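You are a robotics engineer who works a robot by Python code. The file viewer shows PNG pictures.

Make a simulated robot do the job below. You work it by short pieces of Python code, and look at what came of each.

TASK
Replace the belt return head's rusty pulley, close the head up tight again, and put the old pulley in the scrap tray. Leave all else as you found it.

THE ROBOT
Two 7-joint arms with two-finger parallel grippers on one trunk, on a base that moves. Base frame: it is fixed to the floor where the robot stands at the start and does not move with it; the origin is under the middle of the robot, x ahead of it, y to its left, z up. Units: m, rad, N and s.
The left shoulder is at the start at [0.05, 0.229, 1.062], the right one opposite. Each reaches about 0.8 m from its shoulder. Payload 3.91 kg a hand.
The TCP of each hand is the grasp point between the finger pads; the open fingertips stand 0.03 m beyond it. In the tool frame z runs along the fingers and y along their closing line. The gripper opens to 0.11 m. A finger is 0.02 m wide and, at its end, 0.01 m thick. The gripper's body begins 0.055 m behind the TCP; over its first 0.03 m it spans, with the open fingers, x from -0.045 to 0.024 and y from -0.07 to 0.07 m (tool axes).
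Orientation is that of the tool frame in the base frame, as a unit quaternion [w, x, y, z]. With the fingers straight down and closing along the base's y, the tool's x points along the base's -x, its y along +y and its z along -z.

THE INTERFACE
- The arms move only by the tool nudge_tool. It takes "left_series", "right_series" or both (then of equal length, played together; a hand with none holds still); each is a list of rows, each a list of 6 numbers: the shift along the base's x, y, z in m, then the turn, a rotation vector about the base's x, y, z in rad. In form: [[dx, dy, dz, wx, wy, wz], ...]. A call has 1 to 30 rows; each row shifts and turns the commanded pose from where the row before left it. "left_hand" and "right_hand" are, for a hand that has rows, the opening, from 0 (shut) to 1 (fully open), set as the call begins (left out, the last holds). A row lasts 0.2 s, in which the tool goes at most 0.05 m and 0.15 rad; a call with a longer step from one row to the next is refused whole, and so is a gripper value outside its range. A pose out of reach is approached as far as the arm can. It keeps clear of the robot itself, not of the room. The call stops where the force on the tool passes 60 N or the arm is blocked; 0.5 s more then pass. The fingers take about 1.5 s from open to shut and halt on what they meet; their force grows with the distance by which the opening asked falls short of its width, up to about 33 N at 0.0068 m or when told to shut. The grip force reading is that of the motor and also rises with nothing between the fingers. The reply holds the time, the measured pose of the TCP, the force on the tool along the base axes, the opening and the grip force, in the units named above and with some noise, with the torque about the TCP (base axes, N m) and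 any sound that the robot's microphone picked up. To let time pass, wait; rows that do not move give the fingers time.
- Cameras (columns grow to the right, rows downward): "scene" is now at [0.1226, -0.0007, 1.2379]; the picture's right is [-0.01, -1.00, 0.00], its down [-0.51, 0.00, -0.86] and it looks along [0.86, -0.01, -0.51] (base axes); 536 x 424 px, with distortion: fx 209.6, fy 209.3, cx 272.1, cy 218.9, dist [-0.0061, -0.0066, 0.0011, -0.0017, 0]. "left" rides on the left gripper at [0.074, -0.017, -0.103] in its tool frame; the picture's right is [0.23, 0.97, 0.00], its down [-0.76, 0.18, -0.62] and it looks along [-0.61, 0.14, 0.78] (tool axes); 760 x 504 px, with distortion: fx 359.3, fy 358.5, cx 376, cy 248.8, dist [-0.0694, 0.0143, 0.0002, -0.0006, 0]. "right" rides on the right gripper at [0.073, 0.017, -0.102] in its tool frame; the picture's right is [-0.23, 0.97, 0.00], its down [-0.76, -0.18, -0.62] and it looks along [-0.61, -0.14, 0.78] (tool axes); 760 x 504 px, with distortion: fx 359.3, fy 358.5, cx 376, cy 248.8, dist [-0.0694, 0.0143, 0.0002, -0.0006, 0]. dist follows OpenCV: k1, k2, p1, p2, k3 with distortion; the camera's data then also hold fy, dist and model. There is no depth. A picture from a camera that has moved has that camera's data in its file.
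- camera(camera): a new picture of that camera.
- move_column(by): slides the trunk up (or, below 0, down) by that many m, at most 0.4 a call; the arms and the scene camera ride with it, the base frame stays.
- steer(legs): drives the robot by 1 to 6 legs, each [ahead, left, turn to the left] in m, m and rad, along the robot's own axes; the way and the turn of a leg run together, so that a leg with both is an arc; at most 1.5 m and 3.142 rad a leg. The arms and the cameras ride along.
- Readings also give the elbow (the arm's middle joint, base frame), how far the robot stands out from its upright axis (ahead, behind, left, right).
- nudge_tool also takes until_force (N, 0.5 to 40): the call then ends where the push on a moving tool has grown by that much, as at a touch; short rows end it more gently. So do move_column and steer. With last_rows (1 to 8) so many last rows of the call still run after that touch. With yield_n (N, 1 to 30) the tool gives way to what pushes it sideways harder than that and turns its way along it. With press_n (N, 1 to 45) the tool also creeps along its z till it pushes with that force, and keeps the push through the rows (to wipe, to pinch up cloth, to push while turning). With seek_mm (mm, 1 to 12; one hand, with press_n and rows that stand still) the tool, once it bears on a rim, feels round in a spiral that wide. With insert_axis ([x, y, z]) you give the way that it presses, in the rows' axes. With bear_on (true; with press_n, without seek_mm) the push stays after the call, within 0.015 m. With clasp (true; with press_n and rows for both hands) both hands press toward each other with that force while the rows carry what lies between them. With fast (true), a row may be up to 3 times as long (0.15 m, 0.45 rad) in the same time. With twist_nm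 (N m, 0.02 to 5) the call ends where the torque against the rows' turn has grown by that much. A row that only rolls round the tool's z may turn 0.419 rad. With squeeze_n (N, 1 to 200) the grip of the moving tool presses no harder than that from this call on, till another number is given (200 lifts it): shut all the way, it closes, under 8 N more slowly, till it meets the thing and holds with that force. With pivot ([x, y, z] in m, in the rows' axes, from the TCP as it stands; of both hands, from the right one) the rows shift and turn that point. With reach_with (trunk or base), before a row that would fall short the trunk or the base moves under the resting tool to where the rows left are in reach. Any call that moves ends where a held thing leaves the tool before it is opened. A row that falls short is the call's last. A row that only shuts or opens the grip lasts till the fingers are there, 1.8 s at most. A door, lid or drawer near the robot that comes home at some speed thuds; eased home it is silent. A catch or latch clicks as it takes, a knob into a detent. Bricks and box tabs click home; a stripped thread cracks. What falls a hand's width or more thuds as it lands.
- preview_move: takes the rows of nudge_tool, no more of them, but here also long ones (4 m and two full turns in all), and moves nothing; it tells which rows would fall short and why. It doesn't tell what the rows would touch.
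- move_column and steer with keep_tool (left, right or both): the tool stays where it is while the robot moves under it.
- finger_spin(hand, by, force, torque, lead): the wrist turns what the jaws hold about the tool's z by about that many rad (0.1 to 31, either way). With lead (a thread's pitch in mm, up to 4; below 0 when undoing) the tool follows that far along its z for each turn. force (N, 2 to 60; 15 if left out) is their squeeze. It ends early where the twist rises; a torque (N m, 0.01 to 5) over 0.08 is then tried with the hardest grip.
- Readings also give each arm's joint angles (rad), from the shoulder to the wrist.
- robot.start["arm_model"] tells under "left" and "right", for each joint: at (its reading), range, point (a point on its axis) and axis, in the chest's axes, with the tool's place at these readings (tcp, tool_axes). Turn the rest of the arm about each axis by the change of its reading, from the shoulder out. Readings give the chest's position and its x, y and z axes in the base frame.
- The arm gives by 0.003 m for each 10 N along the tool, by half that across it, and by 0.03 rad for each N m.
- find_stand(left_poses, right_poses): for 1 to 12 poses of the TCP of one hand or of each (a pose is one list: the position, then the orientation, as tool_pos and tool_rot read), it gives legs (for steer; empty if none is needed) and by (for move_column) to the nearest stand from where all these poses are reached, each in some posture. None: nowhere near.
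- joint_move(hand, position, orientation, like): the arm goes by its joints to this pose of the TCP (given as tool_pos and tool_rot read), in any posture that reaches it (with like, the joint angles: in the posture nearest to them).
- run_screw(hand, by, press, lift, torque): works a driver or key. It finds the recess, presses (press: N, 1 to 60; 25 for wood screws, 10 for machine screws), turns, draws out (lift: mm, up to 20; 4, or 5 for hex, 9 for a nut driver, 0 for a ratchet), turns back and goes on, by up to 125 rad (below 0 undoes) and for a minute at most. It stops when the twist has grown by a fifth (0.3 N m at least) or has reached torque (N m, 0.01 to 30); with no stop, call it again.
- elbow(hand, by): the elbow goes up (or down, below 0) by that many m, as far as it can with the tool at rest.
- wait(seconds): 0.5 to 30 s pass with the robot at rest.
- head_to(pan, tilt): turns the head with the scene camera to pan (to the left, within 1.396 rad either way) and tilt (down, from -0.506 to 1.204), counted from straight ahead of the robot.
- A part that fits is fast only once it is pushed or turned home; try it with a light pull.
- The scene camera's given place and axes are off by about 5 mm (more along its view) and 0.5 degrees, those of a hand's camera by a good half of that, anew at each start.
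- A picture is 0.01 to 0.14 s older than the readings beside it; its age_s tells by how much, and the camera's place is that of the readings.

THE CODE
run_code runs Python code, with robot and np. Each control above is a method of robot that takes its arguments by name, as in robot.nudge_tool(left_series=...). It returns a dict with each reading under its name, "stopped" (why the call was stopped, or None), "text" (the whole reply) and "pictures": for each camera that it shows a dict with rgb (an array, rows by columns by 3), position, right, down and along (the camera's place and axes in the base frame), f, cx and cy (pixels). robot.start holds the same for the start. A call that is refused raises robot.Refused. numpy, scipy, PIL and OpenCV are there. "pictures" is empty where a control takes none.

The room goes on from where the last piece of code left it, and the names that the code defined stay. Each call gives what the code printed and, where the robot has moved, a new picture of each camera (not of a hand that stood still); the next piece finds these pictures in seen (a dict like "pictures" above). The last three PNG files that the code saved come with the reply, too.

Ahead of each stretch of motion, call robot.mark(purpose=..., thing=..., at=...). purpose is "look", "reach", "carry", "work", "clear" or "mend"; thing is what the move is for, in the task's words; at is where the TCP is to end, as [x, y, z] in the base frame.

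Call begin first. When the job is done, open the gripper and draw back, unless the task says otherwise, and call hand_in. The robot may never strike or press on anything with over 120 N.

Request:
begin()

```text
The code runs in /workdir/runs/start0.
time: 0.0
left_tool_pos: [0.3892, 0.1498, 1.0797]
left_tool_rot: [0.0, -0.001, 1.0, 0.0]
left_ft_force: [0.0, -0.1, 0.7]
left_ft_torque: [0.02, 0.01, -0.05]
left_grip_width: 0.1099
left_grip_force: 0.1
left_joint angles: [1.93, 0.677, -1.332, 1.826, -1.161, 1.932, -1.883]
left_elbow: [0.2893, 0.4082, 1.1555]
right_tool_pos: [0.3349, -0.1065, 1.1241]
right_tool_rot: [0.0, 0.0, 1.0, 0.0]
right_ft_force: [-0.8, -0.8, 0.8]
right_ft_torque: [-0.03, 0.02, -0.02]
right_grip_width: 0.1099
right_grip_force: 0.0
right_joint angles: [1.97, 0.541, -1.176, 1.848, -1.026, 2.011, -1.637]
right_elbow: [0.3021, -0.3733, 1.1747]
trunk travel left (down, up): [-0.282, 0.221]
robot x, y, heading: [-0.0032, 0.0011, 0.008]
stands out: [0.434, 0.295, 0.474, 0.439]
chest position: [-0.0004, 0.0007, 1.0615]
chest axes: [[1.0, 0.0, 0.0], [0.0, 1.0, 0.0], [0.0, 0.0, 1.0]]
head pan, tilt: [-0.007, 0.531]
at 0 s; pictures: scene, right, left
```

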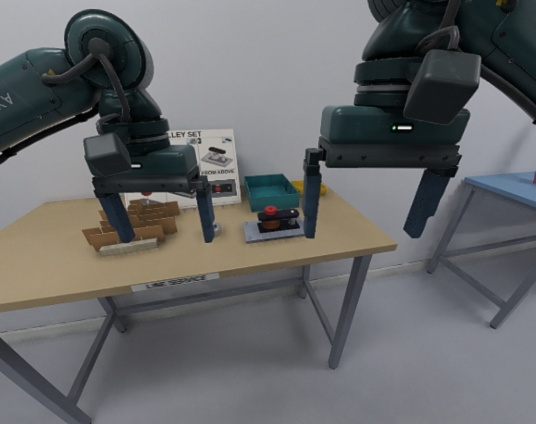

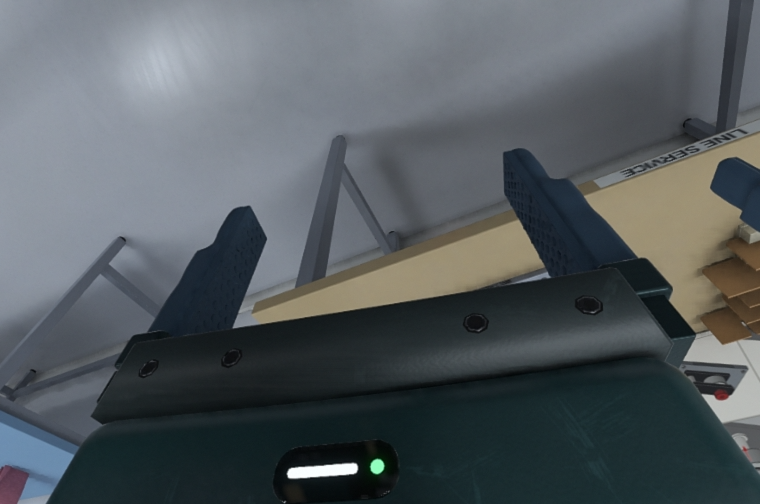

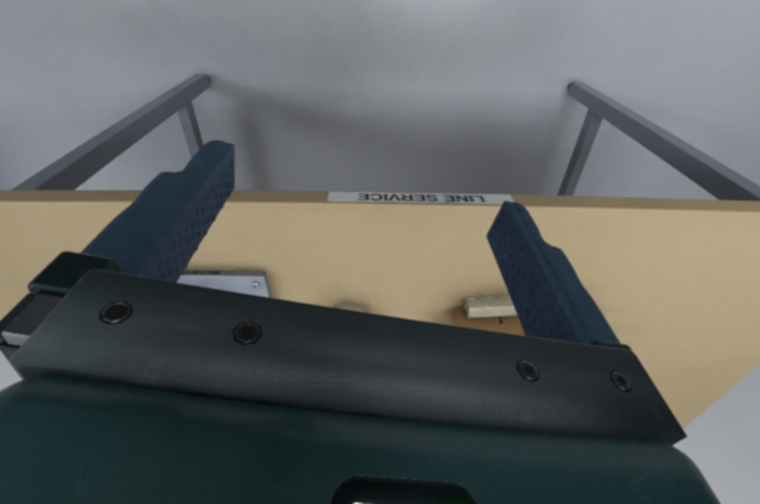

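```python
from PIL import Image
import cv2, json
s=robot.start
print(s.keys())
for k,v in s.items():
    if k not in('pictures','text'): print(k,v)
p=s['pictures']['scene']
print({k:v for k,v in p.items() if k!='rgb'})
im=Image.fromarray(p['rgb'])
im.crop((60,110,340,300)).resize((1400,950),Image.LANCZOS).save('a.png')
```

```text
dict_keys(['stopped', 'text', 'time', 'left_tool_pos', 'left_tool_rot', 'left_ft_force', 'left_ft_torque', 'left_grip_width', 'left_grip_force', 'left_joint angles', 'left_elbow', 'right_tool_pos', 'right_tool_rot', 'right_ft_force', 'right_ft_torque', 'right_grip_width', 'right_grip_force', 'right_joint angles', 'right_elbow', 'trunk travel left (down, up)', 'robot x, y, heading', 'stands out', 'chest position', 'chest axes', 'head pan, tilt', 'pictures', 'arm_model'])
stopped None
time 0.0
left_tool_pos [0.3892, 0.1498, 1.0797]
left_tool_rot [0.0, -0.001, 1.0, 0.0]
left_ft_force [0.0, -0.1, 0.7]
left_ft_torque [0.02, 0.01, -0.05]
left_grip_width 0.1099
left_grip_force 0.1
left_joint angles [1.93, 0.677, -1.332, 1.826, -1.161, 1.932, -1.883]
left_elbow [0.2893, 0.4082, 1.1555]
right_tool_pos [0.3349, -0.1065, 1.1241]
right_tool_rot [0.0, 0.0, 1.0, 0.0]
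right_ft_force [-0.8, -0.8, 0.8]
right_ft_torque [-0.03, 0.02, -0.02]
right_grip_width 0.1099
right_grip_force 0.0
right_joint angles [1.97, 0.541, -1.176, 1.848, -1.026, 2.011, -1.637]
right_elbow [0.3021, -0.3733, 1.1747]
trunk travel left (down, up) [-0.282, 0.221]
robot x, y, heading [-0.0032, 0.0011, 0.008]
stands out [0.434, 0.295, 0.474, 0.439]
chest position [-0.0004, 0.0007, 1.0615]
chest axes [[1.0, 0.0, 0.0], [0.0, 1.0, 0.0], [0.0, 0.0, 1.0]]
head pan, tilt [-0.007, 0.531]
arm_model {'left': {'at': [1.93016, 0.67789, -1.33116, 1.82474, -1.15977, 1.93138, -1.88286], 'range': [[-1.15192, 2.96706], [-0.40143, 2.56563], [-2.56563, 2.56563], [0.03491, 2.51327], [-2.86234, 2.86234], [-2.00713, 2.00713], [-3.00197, 3.00197]], 'point': [[0.05, 0.1646, 0.0], [0.05, 0.229, 0.0], [0.1178, 0.2873, 0.0255], [0.2858, 0.4083, 0.0937], [0.33, 0.3312, 0.1351], [0.3887, 0.1496, 0.2072], [0.3888, 0.1496, 0.1522]], 'axis': [[0.0, -1.0, 0.0], [-0.3517, 0.0, 0.9361], [-0.7292, -0.6271, -0.274], [0.481, -0.1849, -0.857], [-0.2879, 0.89, -0.3536], [0.9513, 0.3082, 0.0013], [-0.0015, 0.0004, 1.0]], 'slides': [False, False, False, False, False, False, False], 'tcp': [0.389, 0.1495, 0.0172], 'tool_axes': [[-1.0, -0.0013, -0.0015], [-0.0013, 1.0, -0.0004], [0.0015, -0.0004, -1.0]]}, 'right': {'at': [1.971, 0.54053, -1.17635, 1.84778, -1.02573, 2.00992, -1.63747], 'range': [[-1.15192, 2.96706], [-0.40143, 2.56563], [-2.56563, 2.56563], [0.03491, 2.51327], [-2.86234, 2.86234], [-2.00713, 2.00713], [-3.00197, 3.00197]], 'point': [[0.05, -0.1646, 0.0], [0.05, -0.229, 0.0], [0.1234, -0.2769, 0.0311], [0.3006, -0.3727, 0.1144], [0.3232, -0.2917, 0.1647], [0.3356, -0.1076, 0.2519], [0.3356, -0.1075, 0.1969]], 'axis': [[0.0, -1.0, 0.0], [0.3897, 0.0, -0.921], [0.7897, -0.5146, 0.3341], [-0.5419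, -0.3295, 0.7732], [0.0608, 0.9022, 0.4271], [-0.9977, 0.0673, 0.0], [0.0001, 0.0021, -1.0]], 'slides': [False, False, False, False, False, False, False], 'tcp': [0.3356, -0.1072, 0.0619], 'tool_axes': [[-1.0, 0.0006, -0.0001], [0.0006, 1.0, 0.0021], [0.0001, 0.0021, -1.0]]}}
{'position': array([ 1.2260e-01, -7.0000e-04,  1.2379e+00]), 'right': array([-0.0075, -1.    ,  0.    ]), 'down': array([-0.5058,  0.0038, -0.8627]), 'along': array([ 0.8626, -0.0064, -0.5058]), 'f': 209.6, 'cx': 272.1, 'cy': 218.9, 'fy': 209.3, 'dist': array([-0.0061, -0.0066,  0.0011, -0.0017,  0.    ]), 'model': 'radial', 'age_s': 0.03}
at 0 s; pictures: a.png
```

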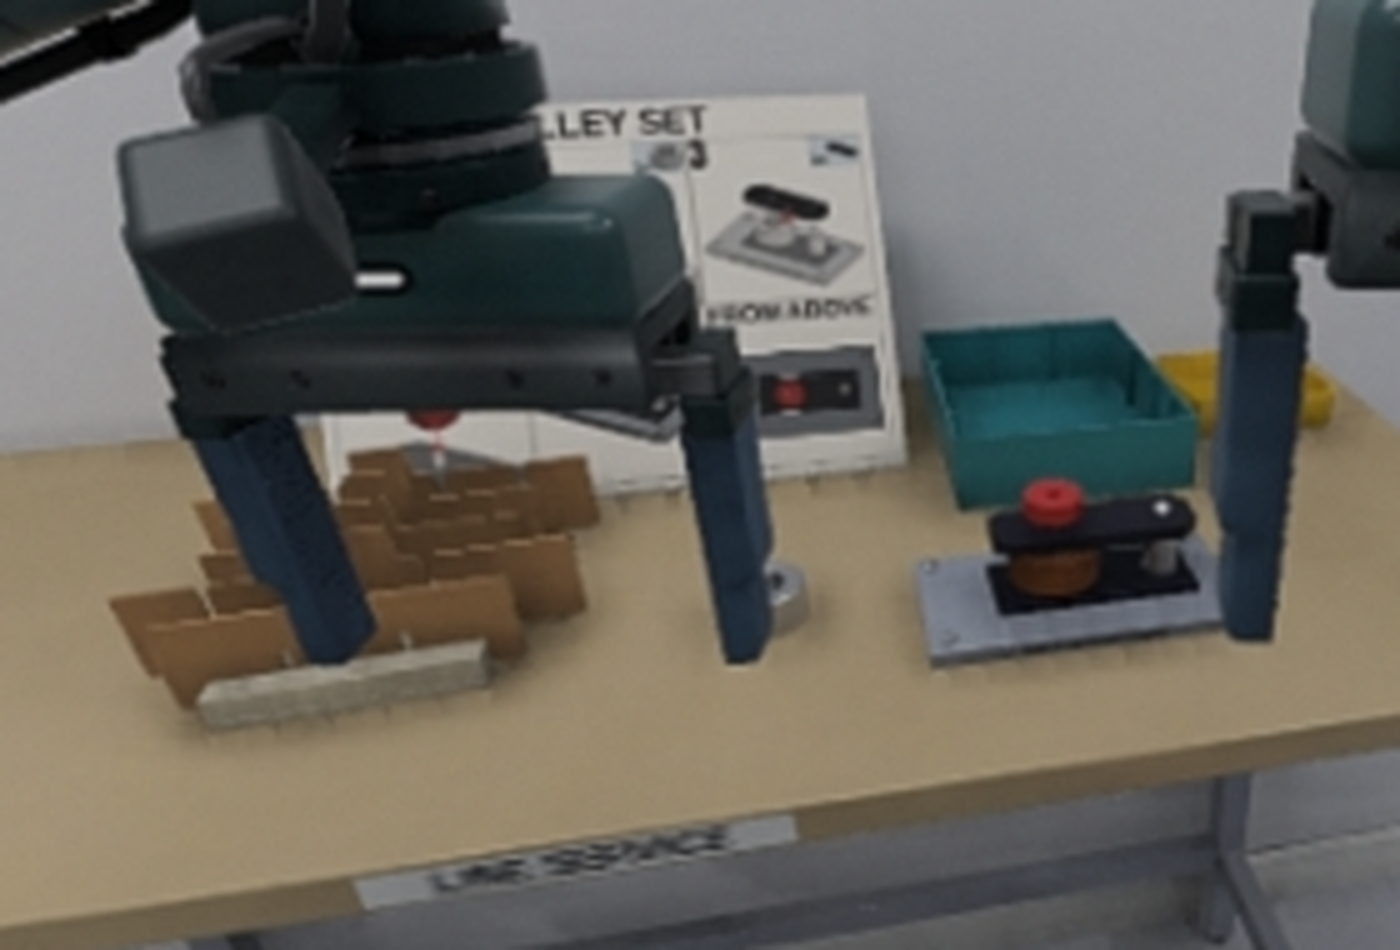

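```python
from scipy.spatial.transform import Rotation as Rot
def KD(p):
    return np.array([[p['f'],0,p['cx']],[0,p.get('fy',p['f']),p['cy']],[0,0,1.]]), np.array(p.get('dist',np.zeros(5)),float)
def Rc(p): return np.array([p['right'],p['down'],p['along']],float).T
def ray(p,uv):
    K,D=KD(p)
    n=cv2.undistortPointsIter(np.array([[uv]],float),K,D,None,None,(cv2.TERM_CRITERIA_COUNT|cv2.TERM_CRITERIA_EPS,50,1e-9))[0,0]
    d=Rc(p)@np.array([n[0],n[1],1.]); return np.array(p['position'],float), d/np.linalg.norm(d)
def onz(p,uv,z):
    o,d=ray(p,uv); return o+d*(z-o[2])/d[2]
def proj(p,X):
    K,D=KD(p); X=np.atleast_2d(np.array(X,float))
    c=(X-np.array(p['position']))@Rc(p)
    return cv2.projectPoints(c,np.zeros(3),np.zeros(3),K,D)[0][:,0]
def tri(obs):
    A=np.zeros((3,3));b=np.zeros(3)
    for p,uv in obs:
        o,d=ray(p,uv);M=np.eye(3)-np.outer(d,d);A+=M;b+=M@o
    X=np.linalg.solve(A,b)
    return X,[np.round(proj(p,X)[0]-uv,1) for p,uv in obs]
def crop(p,box,sc,name,grid=None,gain=1.0):
    a=p['rgb'] if isinstance(p,dict) else p
    if gain!=1: a=(255*(np.clip(a,0,255)/255.)**(1/gain))
    im=Image.fromarray(np.clip(a,0,255).astype(np.uint8)).crop(box)
    im=im.resize((int(im.width*sc),int(im.height*sc)),Image.BICUBIC)
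    if grid:
        from PIL import ImageDraw
        d=ImageDraw.Draw(im)
        for x in range((box[0]//grid+1)*grid,box[2],grid):
            X=(x-box[0]+.5)*sc; d.line([(X,0),(X,10)],fill=(255,255,0)); d.text((X+2,10),str(x),fill=(255,255,0))
            for y in range((box[1]//grid+1)*grid,box[3],grid):
                Y=(y-box[1]+.5)*sc; d.ellipse([X-1,Y-1,X+1,Y+1],fill=(0,255,0))
        for y in range((box[1]//grid+1)*grid,box[3],grid):
            Y=(y-box[1]+.5)*sc; d.line([(0,Y),(10,Y)],fill=(255,255,0)); d.text((12,Y-5),str(y),fill=(255,255,0))
    im.save(name); return im
np.set_printoptions(precision=4,suppress=True)
P0=s['pictures']
def avg(cam,n=8):
    ps=[robot.camera(camera=cam)['pictures'][cam] for i in range(n)]
    q=dict(ps[-1]); q['rgb']=np.mean([x['rgb'].astype(float) for x in ps],0); return q
S0=avg('scene');L0=avg('left');R0=avg('right')
crop(S0,(120,160,340,300),6,'a.png',10)
crop(L0,(170,170,560,350),3.5,'b.png',20)
crop(R0,(560,100,760,504),3,'c.png',20)
print(robot.camera(camera='scene')['text'])
```

```text
taken
at 0 s; pictures: a.png, b.png, c.png
```

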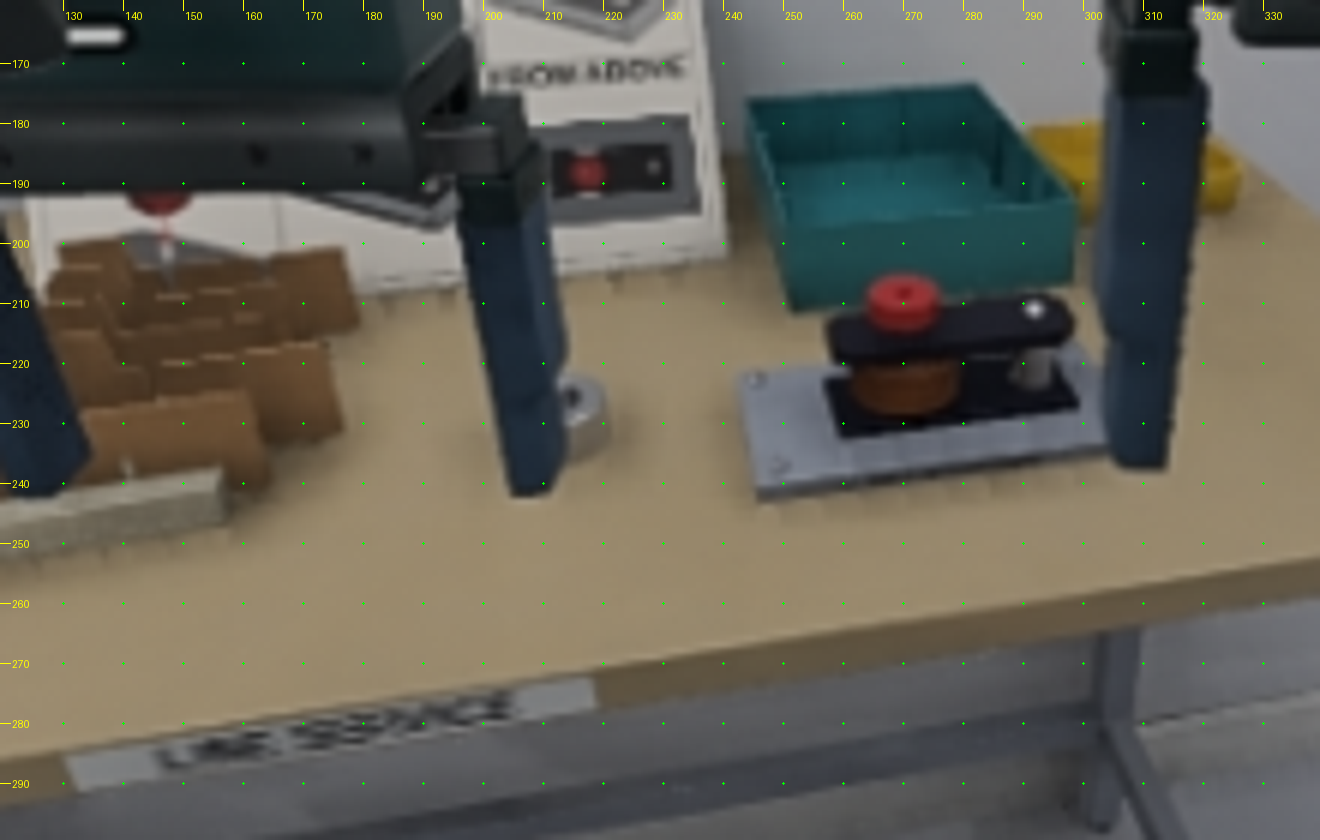

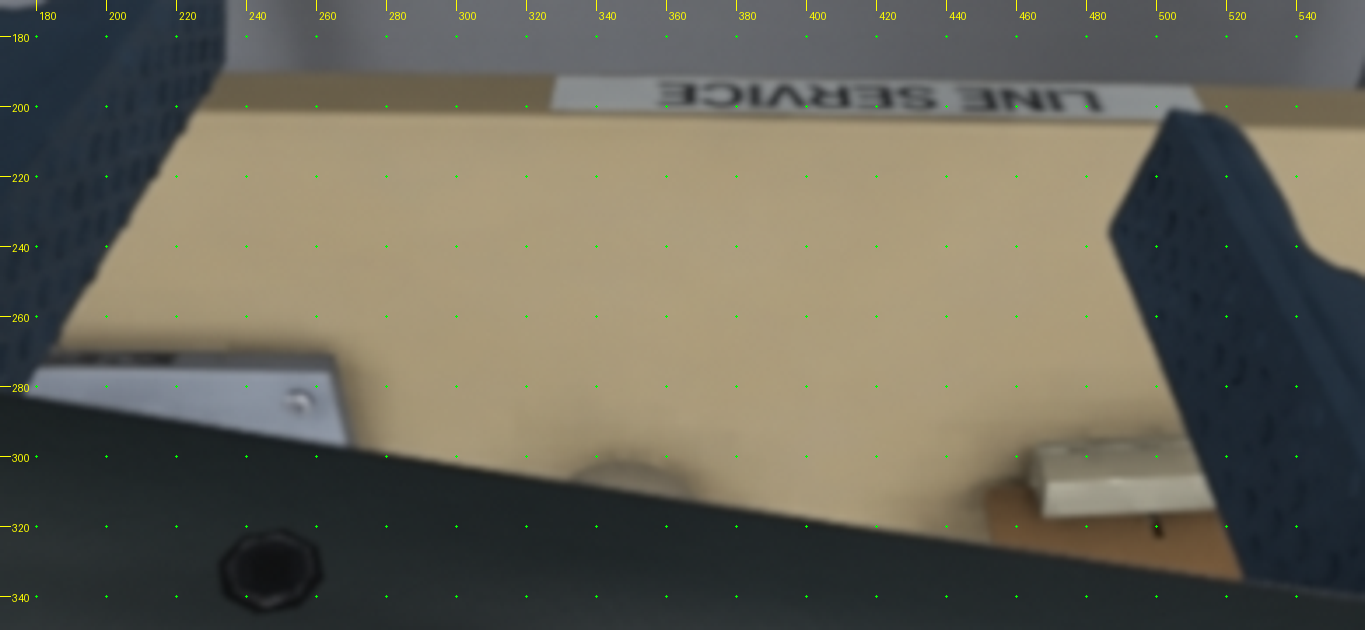

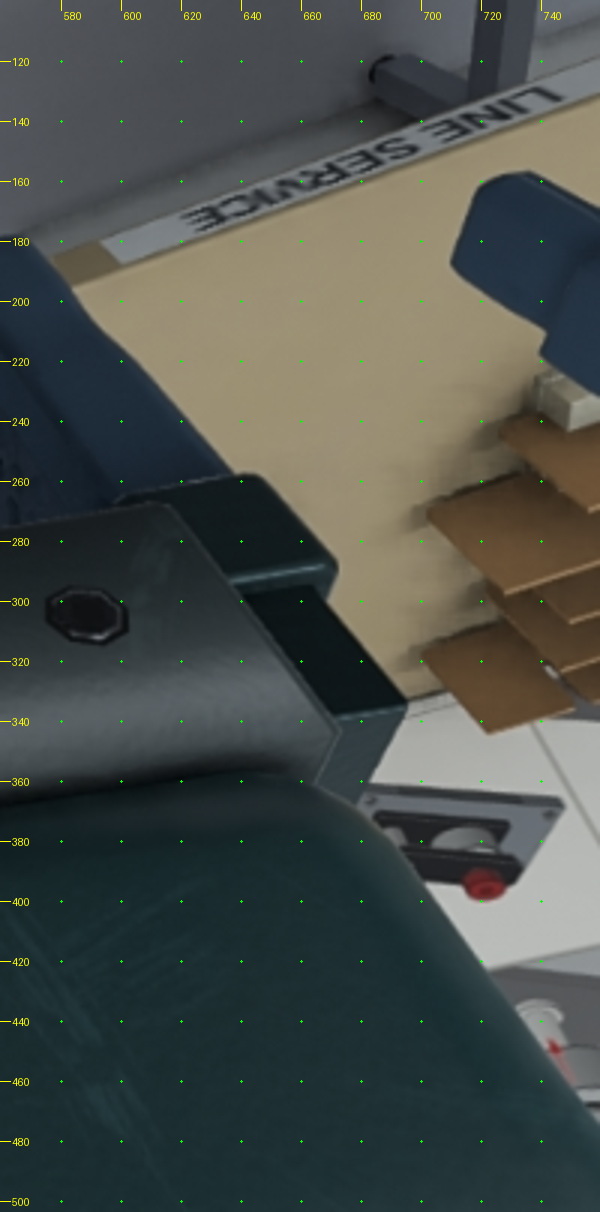

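```python
print(tri([(S0,(218,272.2)),(L0,(327,200.5)),(R0,(599.5,187.5))]))
print(tri([(S0,(249.3,237)),(L0,(255,284.5))]))
print(tri([(S0,(245.5,240.5)),(L0,(263.5,276))]))
print(tri([(S0,(156.5,237.5)),(L0,(467.5,317.5))]))
for z in (0.80,0.82):
  print(z)
  for n,uv,h in [('edgeL',(120,286),0),('edgeR',(340,252),0),('cornerR',(397,244),0),('plateFL',(245.5,243),0),('plateBL',(242.5,221.5),.008),('nut',(270,208.5),.065),('pin',(292,211),.05),('new',(215,225.5),.02),('tealFL',(251.5,211),0),('tealFR',(298,206.5),0),('yellow',(324,194.5),0),('posterR',(240,202.5),0),('posterL',(180,208),0),('backL',(45,202),0),('brownR',(176,231.5),0)]:
    print(n,onz(S0,uv,z+h))
```

```text
(array([0.5219, 0.1302, 0.8481]), [array([ 2.1, -1.1]), array([ 3.4, -0.2]), array([ 1.3, -2. ])])
(array([0.6353, 0.062 , 0.8779]), [array([ 0.4, -0.8]), array([ 1.5, -1.8])])
(array([0.6194, 0.0715, 0.877 ]), [array([ 0.5, -0.9]), array([ 1.7, -2. ])])
(array([0.626 , 0.3278, 0.8841]), [array([ 1.6, -0.8]), array([ 3.3, -1.5])])
0.8
edgeL [0.5174 0.4031 0.8   ]
edgeR [ 0.6544 -0.226   0.8   ]
cornerR [ 0.6955 -0.4358  0.8   ]
plateFL [0.7055 0.0868 0.8   ]
plateBL [0.8362 0.1115 0.808 ]
nut [0.8378 0.0021 0.865 ]
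pin [ 0.8448 -0.0839  0.85  ]
new [0.7882 0.2078 0.82  ]
tealFL [0.9391 0.0842 0.8   ]
tealFR [ 0.9814 -0.1262  0.8   ]
yellow [ 1.1172 -0.2764  0.8   ]
posterR [1.0254 0.1456 0.8   ]
posterL [0.9708 0.4104 0.8   ]
backL [1.0436 1.0985 0.8   ]
brownR [0.779  0.3543 0.8   ]
0.82
edgeL [0.4994 0.3847 0.82  ]
edgeR [ 0.6301 -0.2157  0.82  ]
cornerR [ 0.6694 -0.4159  0.82  ]
plateFL [0.6788 0.0828 0.82  ]
plateBL [0.803  0.1063 0.828 ]
nut [0.7994 0.0019 0.885 ]
pin [ 0.8075 -0.0796  0.87  ]
new [0.7563 0.1978 0.84  ]
tealFL [0.9019 0.0803 0.82  ]
tealFR [ 0.9422 -0.1205  0.82  ]
yellow [ 1.0718 -0.2638  0.82  ]
posterR [0.9842 0.1389 0.82  ]
posterL [0.9321 0.3916 0.82  ]
backL [1.0016 1.0483 0.82  ]
brownR [0.749 0.338 0.82 ]
at 0 s; pictures: none, as the robot has not moved
```

```python
zt=0.86
a=onz(S0,(0,304),zt);b=onz(S0,(397,244),zt);print(a,b,np.arctan2((b-a)[0],-(b-a)[1]))
a=onz(L0,(760,210),zt);b=onz(L0,(0,201),zt);print(a,b,np.arctan2((b-a)[0],-(b-a)[1]))
for n,uv,h in [('plateFL',(245.5,243),0),('plateFR',(303,235.5),0),('nut',(270,208.5),.06),('pin',(292,211),.05),('new',(215,225.5),.02),('tealFL',(251.5,211),0),('tealFR',(298,206.5),0),('tealBL',(244,176.3),0.055),('tealBR',(282,173.6),0.055),('tealFLtop',(249.5,197),0.055),('yellow',(324,194.5),0),('posterR',(240,202.5),0),('posterL',(180,208),0),('brownR',(176,231.5),0)]:
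    print(n,onz(S0,uv,zt+h))
print('legs',onz(S0,(333,367),0),onz(S0,(85,422),0),onz(S0,(123,331),0))
def Rdown(yaw): return Rot.from_rotvec([0,0,yaw])*Rot.from_quat([0,1,0,0])
def wq(R): q=R.as_quat(); return [q[3],q[0],q[1],q[2]]
def Rq(q): return Rot.from_quat([q[1],q[2],q[3],q[0]])
h=0.21
print(robot.find_stand(left_poses=[[0.73,-0.035,0.92]+wq(Rdown(h-np.pi/2)),[0.69,0.18,0.89]+wq(Rdown(h))],right_poses=[[0.72,0,0.93]+wq(Rdown(h)),[0.69,0.18,0.89]+wq(Rdown(h)),[0.90,-0.01,0.90]+wq(Rdown(h)),[0.90,-0.01,0.98]+wq(Rdown(h))]))
```

```text
[0.4111 0.5807 0.86  ] [ 0.617  -0.3761  0.86  ] 0.21197575209367048
[0.4125 0.5984 0.86  ] [ 0.5961 -0.2279  0.86  ] 0.21867417889868354
plateFL [0.6256 0.0748 0.86  ]
plateFR [ 0.6631 -0.1018  0.86  ]
nut [0.7323 0.0017 0.92  ]
pin [ 0.7331 -0.0711  0.91  ]
new [0.6926 0.1779 0.88  ]
tealFL [0.8273 0.0725 0.86  ]
tealFR [ 0.8638 -0.109   0.86  ]
tealBL [1.0682 0.1234 0.915 ]
tealBR [ 1.1068 -0.056   0.915 ]
tealFLtop [0.8347 0.0778 0.915 ]
yellow [ 0.9809 -0.2386  0.86  ]
posterR [0.9017 0.1255 0.86  ]
posterL [0.8546 0.3541 0.86  ]
brownR [0.6891 0.3056 0.86  ]
legs [ 0.6768 -0.3291  0.    ] [0.4541 0.8267 0.    ] [0.8835 0.9052 0.    ]
{'stopped': None, 'text': 'legs: [[0.375, 0.0, 0.0], [0.0, 0.0, 0.262]]\nby: 0.1', 'legs': [[0.375, 0.0, 0.0], [0.0, 0.0, 0.262]], 'by': 0.1, 'pictures': {}}
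at 0 s; pictures: scene
```

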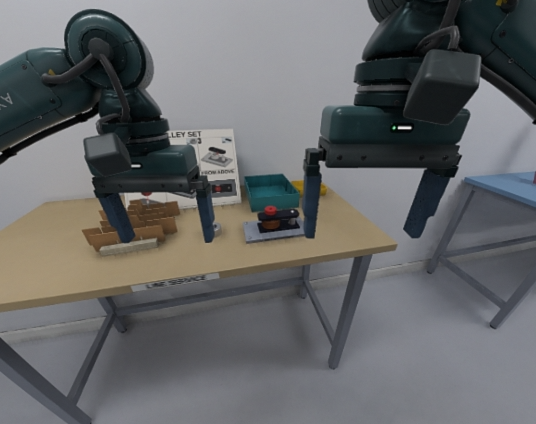

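```python
last=dict(s)
def show(r,keys=None):
    global last
    for k,v in r.items():
        if k not in('pictures',): last[k]=v
    print(r['text'])
def brief(r,hand):
    for k,v in r.items():
        if k not in('pictures',): last[k]=v
    print('t',r['time'],'stop',r['stopped'],'pos',r[hand+'_tool_pos'],'rot',r[hand+'_tool_rot'],'F',r[hand+'_ft_force'],'T',r[hand+'_ft_torque'],'w',r[hand+'_grip_width'],'gf',r[hand+'_grip_force'],'q',r[hand+'_joint angles'])
    for k,v in r.items():
        if k not in s: print('   ',k,':',v)
def ease(n): 
    t=np.linspace(0,1,n+1); return 0.5*t+0.5*(3*t**2-2*t**3)
def path_rows(p0,R0_,pts,R1=None,v=0.035,w=0.12,n=None,rot_span=(0,1),rad=0.03):
    # smooth path through pts with rounded corners
    P=[np.array(p0,float)]+[np.array(x,float) for x in pts]
    Q=[P[0]]
    for i in range(1,len(P)-1):
        a=P[i-1]-P[i];b=P[i+1]-P[i]
        ra=min(rad,np.linalg.norm(a)/2);rb=min(rad,np.linalg.norm(b)/2)
        A=P[i]+a/np.linalg.norm(a)*ra;B=P[i]+b/np.linalg.norm(b)*rb
        for t in np.linspace(0,1,9): Q.append((1-t)**2*A+2*t*(1-t)*P[i]+t*t*B)
    Q.append(P[-1]);Q=np.array(Q)
    L=np.r_[0,np.cumsum(np.linalg.norm(np.diff(Q,axis=0),axis=1)+1e-12)]
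    rv=np.zeros(3) if R1 is None else (R1*R0_.inv()).as_rotvec()
    if n is None: n=int(max(1,np.ceil(max(L[-1]/v,np.linalg.norm(rv)/w/(rot_span[1]-rot_span[0]))*1.25)))
    e=ease(n)
    X=np.array([np.interp(e*L[-1],L,Q[:,k]) for k in range(3)]).T
    f=np.clip((e-rot_span[0])/(rot_span[1]-rot_span[0]),0,1)
    return [list(map(float,np.r_[X[i+1]-X[i],rv*(f[i+1]-f[i])])) for i in range(n)]
def pos(hand): return np.array(last[hand+'_tool_pos'])
def ori(hand): return Rq(last[hand+'_tool_rot'])
def go(hand,pts,R1=None,grip=None,v=0.035,w=0.12,n=None,rot_span=(0,1),rad=0.03,preview=False,**kw):
    rows=path_rows(pos(hand),ori(hand),pts,R1,v,w,n,rot_span,rad)
    a={hand+'_series':rows}
    if preview:
        print(len(rows),robot.preview_move(**a)['text']);return
    if grip is not None: a[hand+'_hand']=grip
    r=robot.nudge_tool(**a,**kw);brief(r,hand);return r
robot.mark(purpose='look',thing='instruction sheet and new pulley',at=[0.34,0.30,1.08])
r=go('left',[[0.34,0.30,1.08]])
S1=avg('scene')
th=0.206; dx,dy=0.273,-0.037
M=np.array([[np.sin(th),-(1-np.cos(th))],[1-np.cos(th),np.sin(th)]])/th
al=np.linalg.solve(M,[dx,dy]);print(al)
robot.mark(purpose='reach',thing='belt return head',at=[0.62,-0.07,1.124])
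r=robot.steer(legs=[[float(al[0]),float(al[1]),th]]);show(r)
S2=avg('scene');R2=avg('right');L2=avg('left')
crop(S2,(90,130,290,270),7,'a.png')
crop(S2,(150,170,440,330),5,'b.png',10)
```

```text
t 1.7 stop None pos [0.3403, 0.2992, 1.0808] rot [0.001, 0.0, 1.0, -0.001] F [0.9, -0.6, 0.2] T [0.01, 0.0, -0.01] w 0.1099 gf 0.0 q [2.197, 1.173, -1.576, 1.997, -1.086, 1.972, -2.215]
    left joints allow a turn about the tool's z of : [0.698, -5.411]
[ 0.2682 -0.065 ]
time: 3.9
left_tool_pos: [0.5423, 0.3278, 1.0797]
left_tool_rot: [0.001, -0.104, 0.995, 0.0]
left_ft_force: [0.6, -0.2, 0.4]
left_ft_torque: [-0.01, 0.02, 0.03]
left_grip_width: 0.1099
left_grip_force: 0.1
left_joint angles: [2.197, 1.171, -1.576, 1.997, -1.086, 1.974, -2.215]
left_elbow: [0.3232, 0.4918, 1.1446]
right_tool_pos: [0.6215, -0.0716, 1.1246]
right_tool_rot: [0.0, -0.104, 0.995, 0.001]
right_ft_force: [1.2, 0.2, 0.0]
right_ft_torque: [-0.01, 0.02, 0.01]
right_grip_width: 0.1099
right_grip_force: 0.0
right_joint angles: [1.97, 0.541, -1.176, 1.848, -1.026, 2.011, -1.637]
right_elbow: [0.642, -0.3375, 1.178]
trunk travel left (down, up): [-0.282, 0.221]
robot x, y, heading: [0.274, -0.0345, 0.207]
stands out: [0.388, 0.295, 0.569, 0.439]
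chest position: [0.2721, -0.036, 1.0617]
chest axes: [[0.9784, 0.2068, -0.0003], [-0.2068, 0.9784, 0.0001], [0.0003, 0.0, 1.0]]
head pan, tilt: [-0.007, 0.531]
at 4 s; pictures: scene, right, left, a.png, b.png
```

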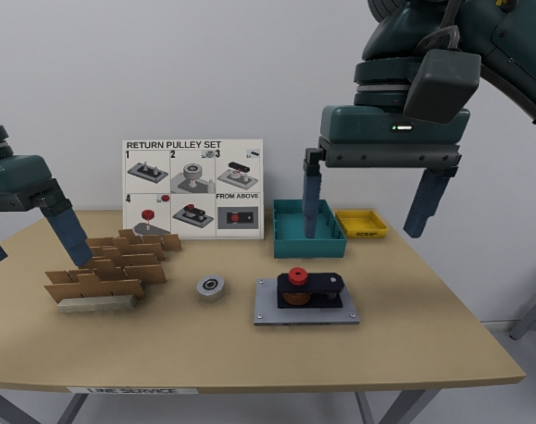

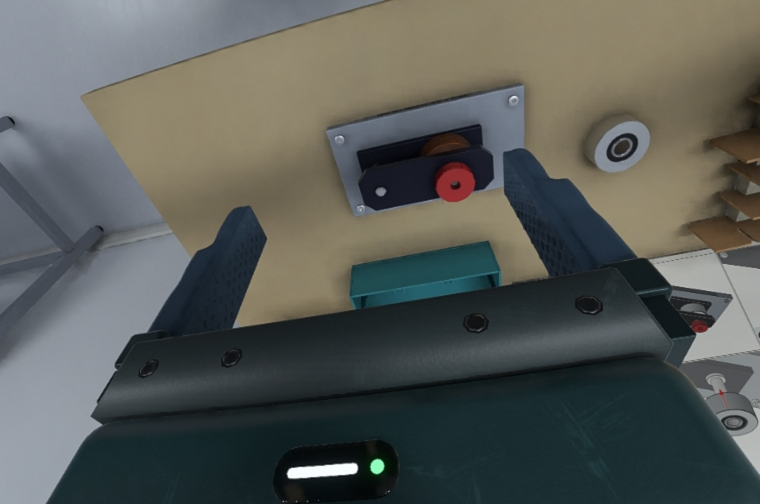

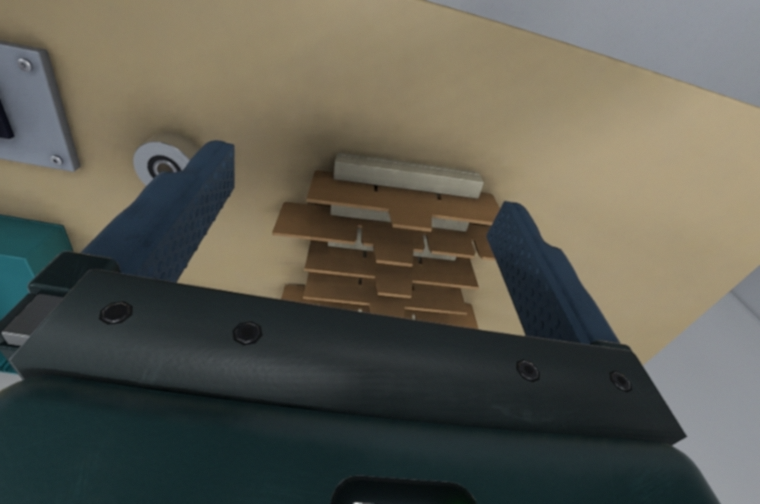

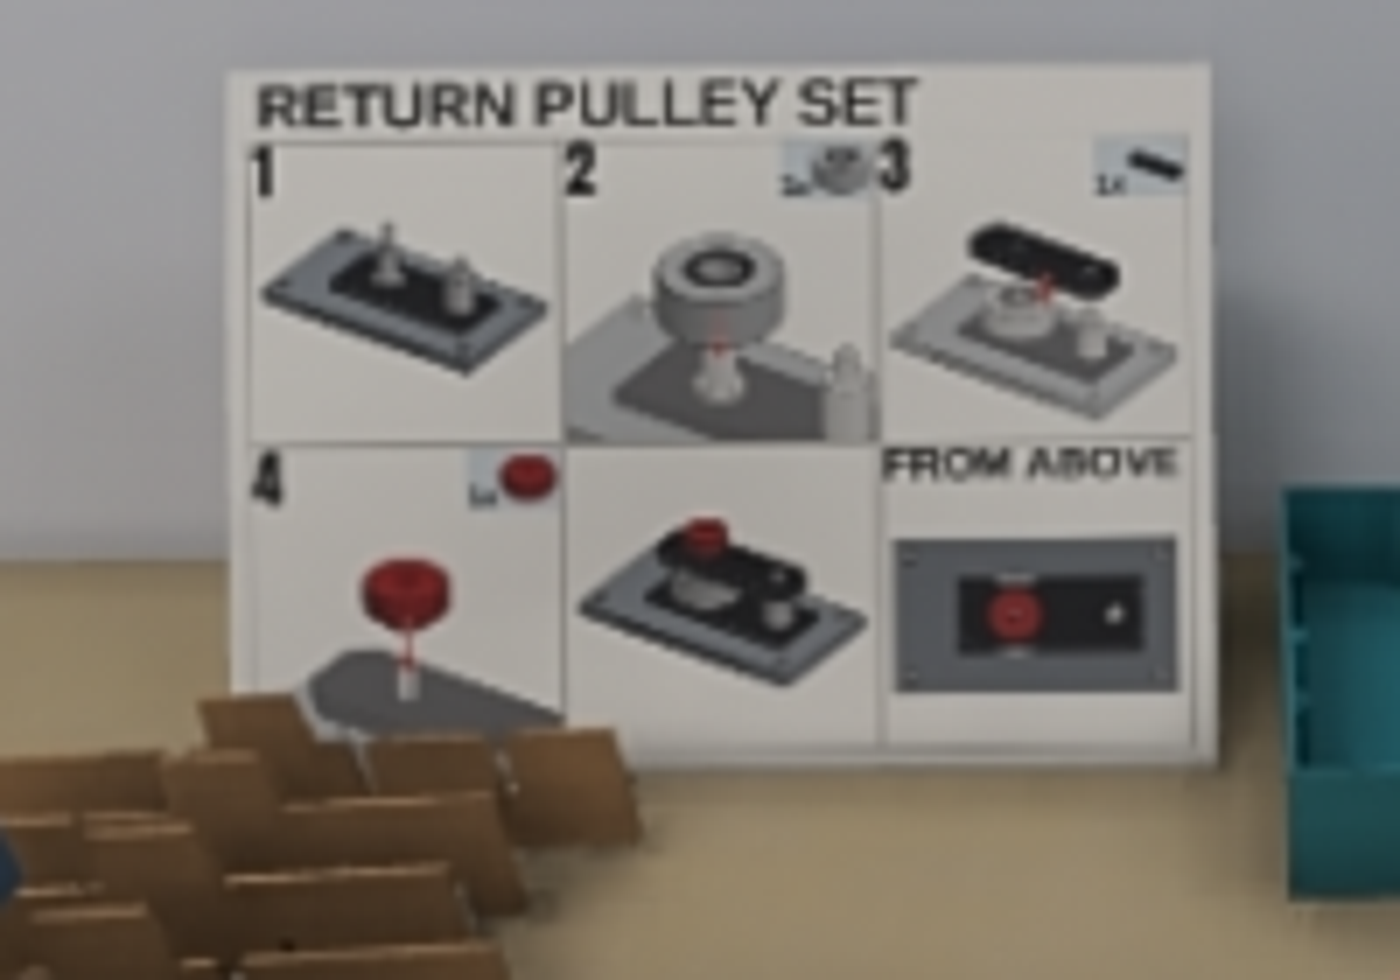

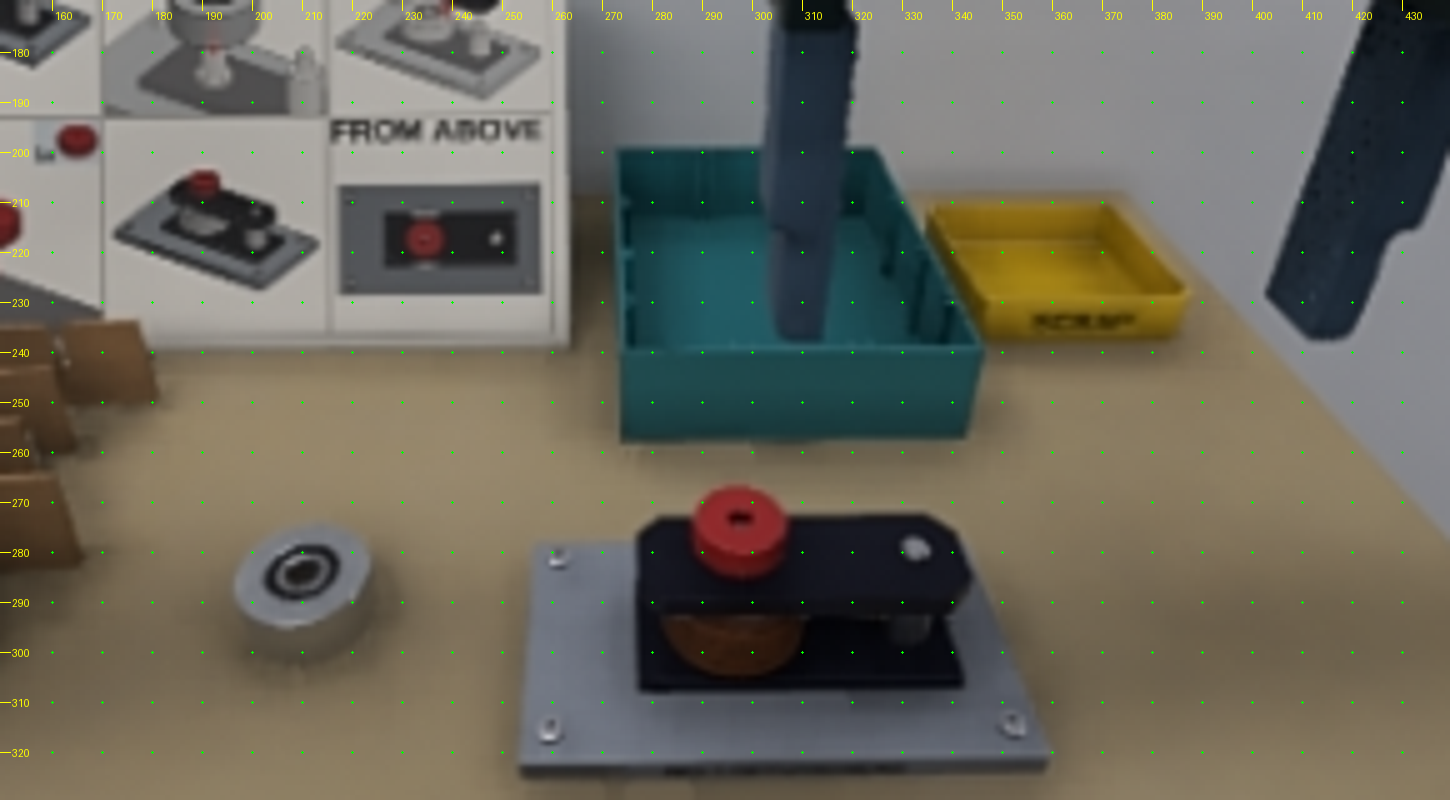

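```python
crop(R2,(315,70,545,230),6,'a.png',10,gain=1.4)
crop(R2,(570,100,670,190),9,'b.png',10)
crop(L2,(0,30,220,200),6,'c.png',10)
```

```text
at 4 s; pictures: a.png, b.png, c.png
```

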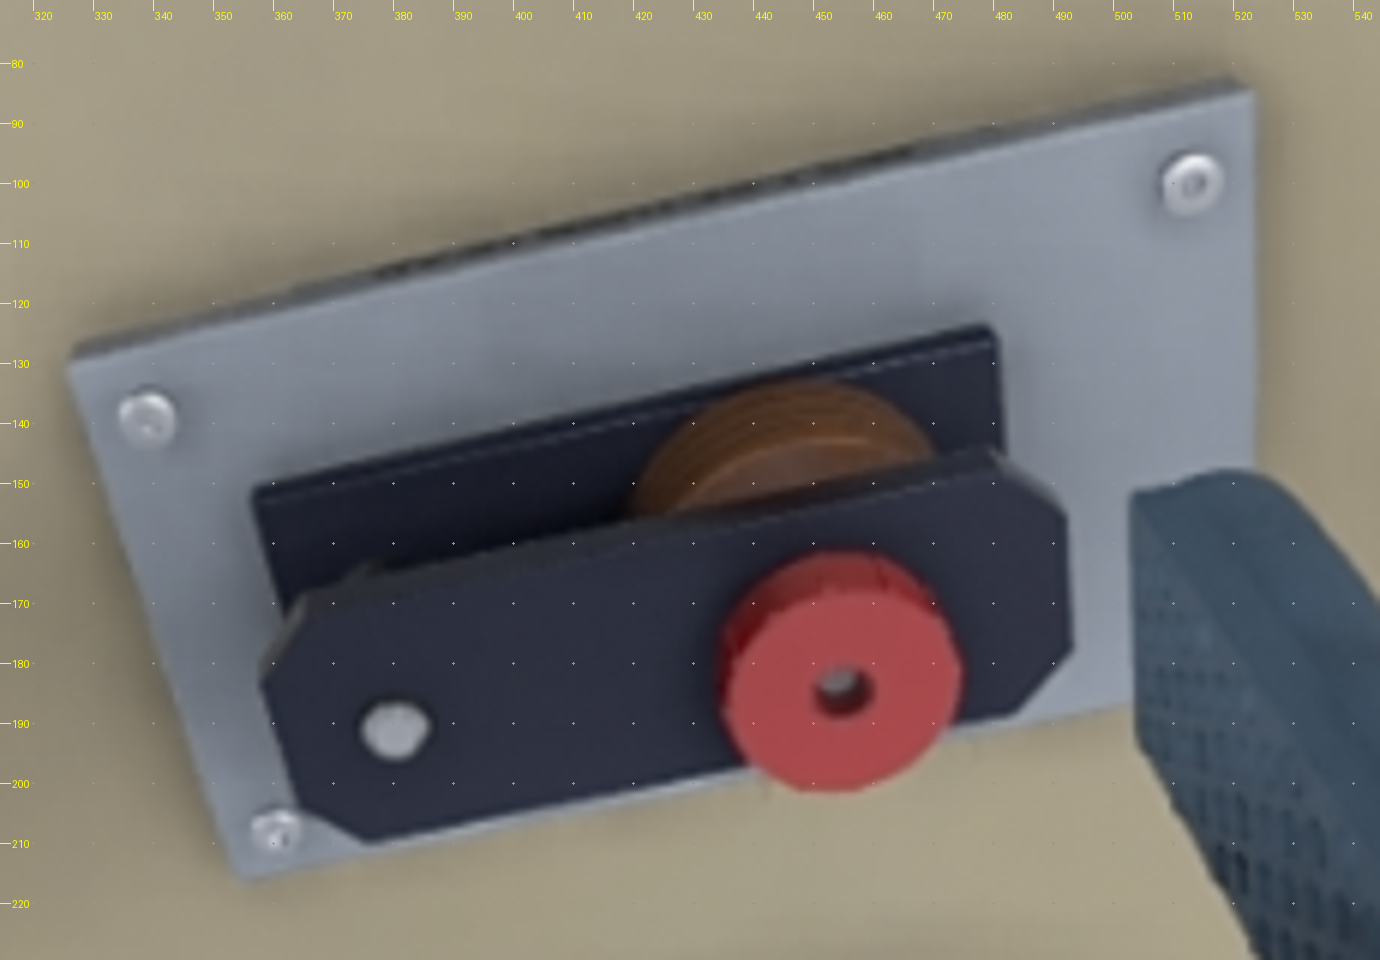

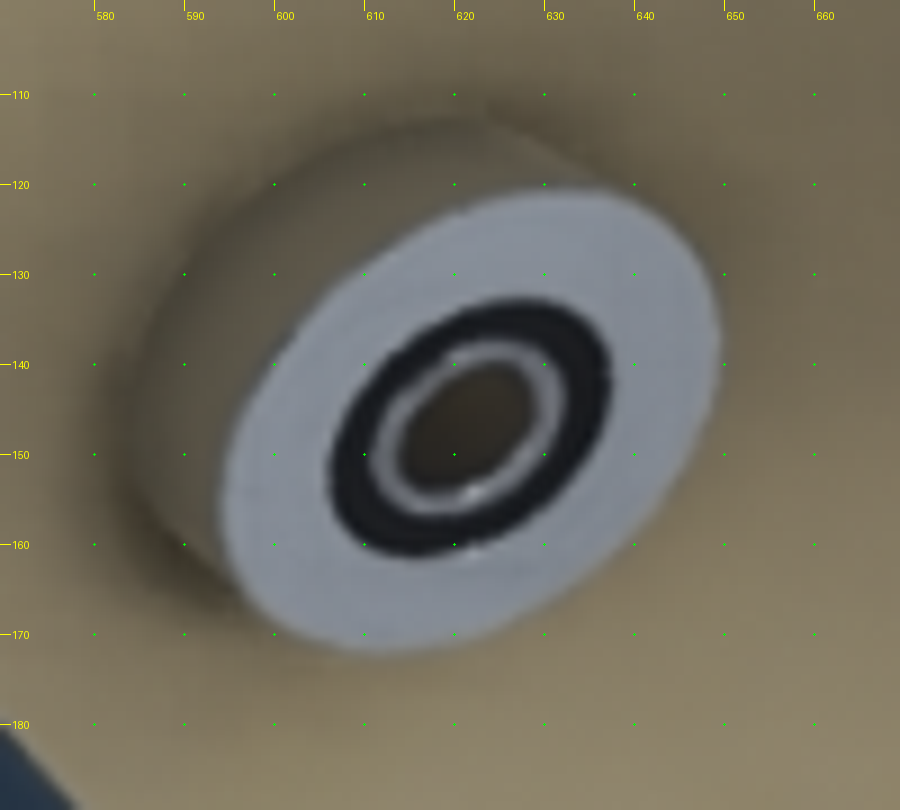

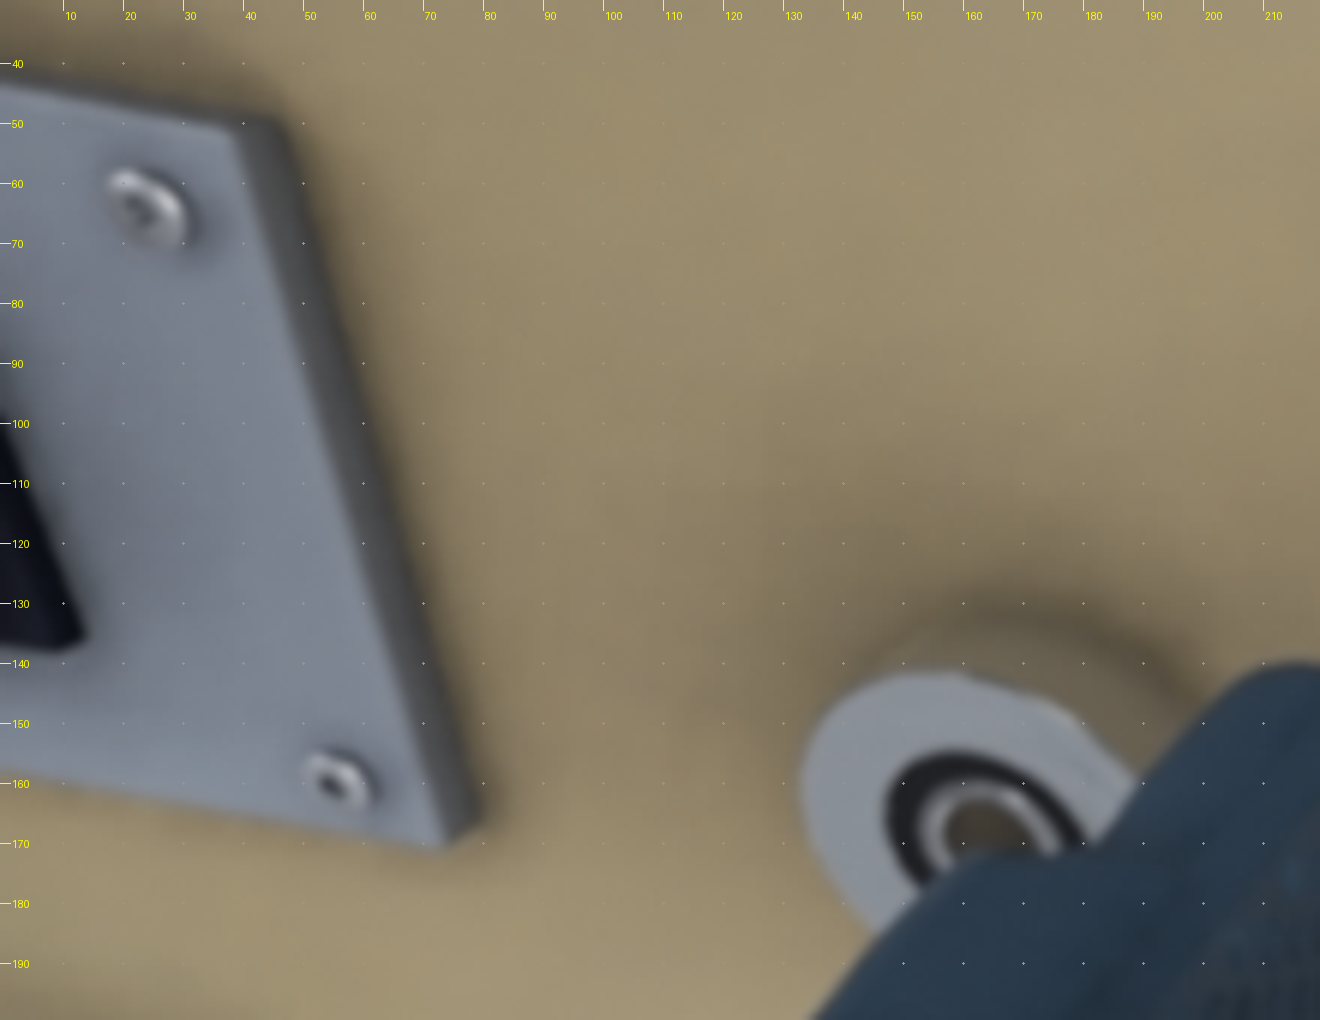

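```python
print('FL corner',tri([(R2,(523.8,85)),(L2,(38,51.5))]))
print('FL screw',tri([(R2,(513.5,100.3)),(L2,(22.8,65))]))
print('new',tri([(R2,(621.5,147)),(L2,(164.5,170))]))
print('FL corner',tri([(R2,(523.8,85)),(L2,(38,51.5)),(S2,(253.3,322.5))]))
print('nut',tri([(R2,(455,184.5)),(S2,(297.7,273))]))
print('pin',tri([(R2,(380.3,191)),(S2,(332.7,279))]))
print('FLc',tri([(R2,(523.8,85)),(S2,(253.3,322.5))]))
print('FRc',tri([(R2,(325.5,130)),(S2,(359.3,321))]))
zb=0.872
A=[onz(R2,uv,zb) for uv in [(523.8,85),(325.5,130),(354,216.5)]];print(A,np.linalg.norm(A[0]-A[1]),np.linalg.norm(A[2]-A[1]),np.arctan2((A[1]-A[0])[0],-(A[1]-A[0])[1]))
for n,uv,z in [('yFL',(346.5,229),.89),('yFR',(387,228),.89),('yBL',(334.5,210),.89),('yBR',(370,210),.89),('yFLb',(346,237.7),.864),('yFRb',(383,237.2),.864),('tealFR',(346,238.7),.92),('tealFRb',(342.5,257),.864),('tealBR',(324.7,199),.92)]:
    print(n,onz(S2,uv,z))
```

```text
FL corner (array([0.6319, 0.068 , 0.8704]), [array([-0.3, -2.7]), array([0.3, 3.3])])
FL screw (array([0.645 , 0.0591, 0.8759]), [array([-0.3, -2.1]), array([0.2, 2.6])])
new (array([0.6906, 0.1802, 0.8815]), [array([-0.2, -1.3]), array([-0.1,  1.5])])
FL corner (array([0.6293, 0.0697, 0.8679]), [array([ 1.2, -6.2]), array([4.5, 0.4]), array([ 2. , -3.3])])
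nut (array([0.7092, 0.0005, 0.9257]), [array([-0.8, -0.5]), array([-0.4, -0.3])])
pin (array([ 0.7229, -0.0708,  0.9102]), [array([-2. , -0.9]), array([-1. , -0.6])])
FLc (array([0.6415, 0.0798, 0.8381]), [array([-1.4, -0.8]), array([-0.6, -0.6])])
FRc (array([ 0.6826, -0.1297,  0.8454]), [array([-3.2, -1.2]), array([-1.8, -0.9])])
[array([0.6339, 0.0682, 0.872 ]), array([ 0.6744, -0.1225,  0.872 ]), array([ 0.7788, -0.1001,  0.872 ])] 0.19496368839239703 0.10681472249287376 0.2090074002059138
yFL [ 0.9577 -0.1267  0.89  ]
yFR [ 0.9885 -0.2496  0.89  ]
yBL [ 1.0772 -0.0974  0.89  ]
yBR [ 1.1028 -0.2214  0.89  ]
yFLb [ 0.949  -0.1289  0.864 ]
yFRb [ 0.9746 -0.2414  0.864 ]
tealFR [ 0.8608 -0.1109  0.92  ]
tealFRb [ 0.8544 -0.1108  0.864 ]
tealBR [ 1.0977 -0.06    0.92  ]
at 4 s; pictures: none, as the robot has not moved
```

```python
h=0.209
nv=np.array([np.cos(h),np.sin(h),0]);tv=np.array([-np.sin(h),np.cos(h),0]);ez=np.array([0,0,1.])
LP=[[0.716,-0.035,0.925]+wq(Rdown(h+np.pi/2)),[0.716,-0.035,0.99]+wq(Rdown(h+np.pi/2))]
RP=[[0.709,0,0.94]+wq(Rdown(h)),[0.709,0,0.99]+wq(Rdown(h)),[0.69,0.18,0.895]+wq(Rdown(h)),[1.02,-0.175,0.90]+wq(Rdown(h)),[1.02,-0.175,0.96]+wq(Rdown(h))]
print(robot.find_stand(left_poses=LP,right_poses=RP)['text'])
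for x in (0.92,0.95,0.98,1.02):
    go('right',[[0.8,-0.2,0.99],[x,-0.175-(1.02-x)*.21,0.97],[x,-0.175-(1.02-x)*.21,0.90]],preview=True,n=6)
```

```text
legs: [[0.15, -0.075, 0.0]]
by: 0.0
6 every row is in reach
6 every row is in reach
6 right hand would fall short: row 5, 6 (row 5: joint 7 at its end (1 is at the shoulder); short by 0.016 m and 0.0 rad; no clear posture reaches the last pose from here; it does with the base 0.1 m ahead and 0.0 to the left; it does with the tool turned by [0.052, -0.262, 0.0] rad about the base axes; with reach_with the robot looks for a place from which the rows are in reach)
6 right hand would fall short: row 5, 6 (row 5: joint 7 at its end (1 is at the shoulder); short by 0.055 m and 0.0 rad; no clear posture reaches the last pose from here; it does with the base 0.1 m ahead and 0.0 to the left; it does with the tool turned by [0.105, -0.506, 0.0] rad about the base axes; with reach_with the robot looks for a place from which the rows are in reach)
at 4 s; pictures: scene
```

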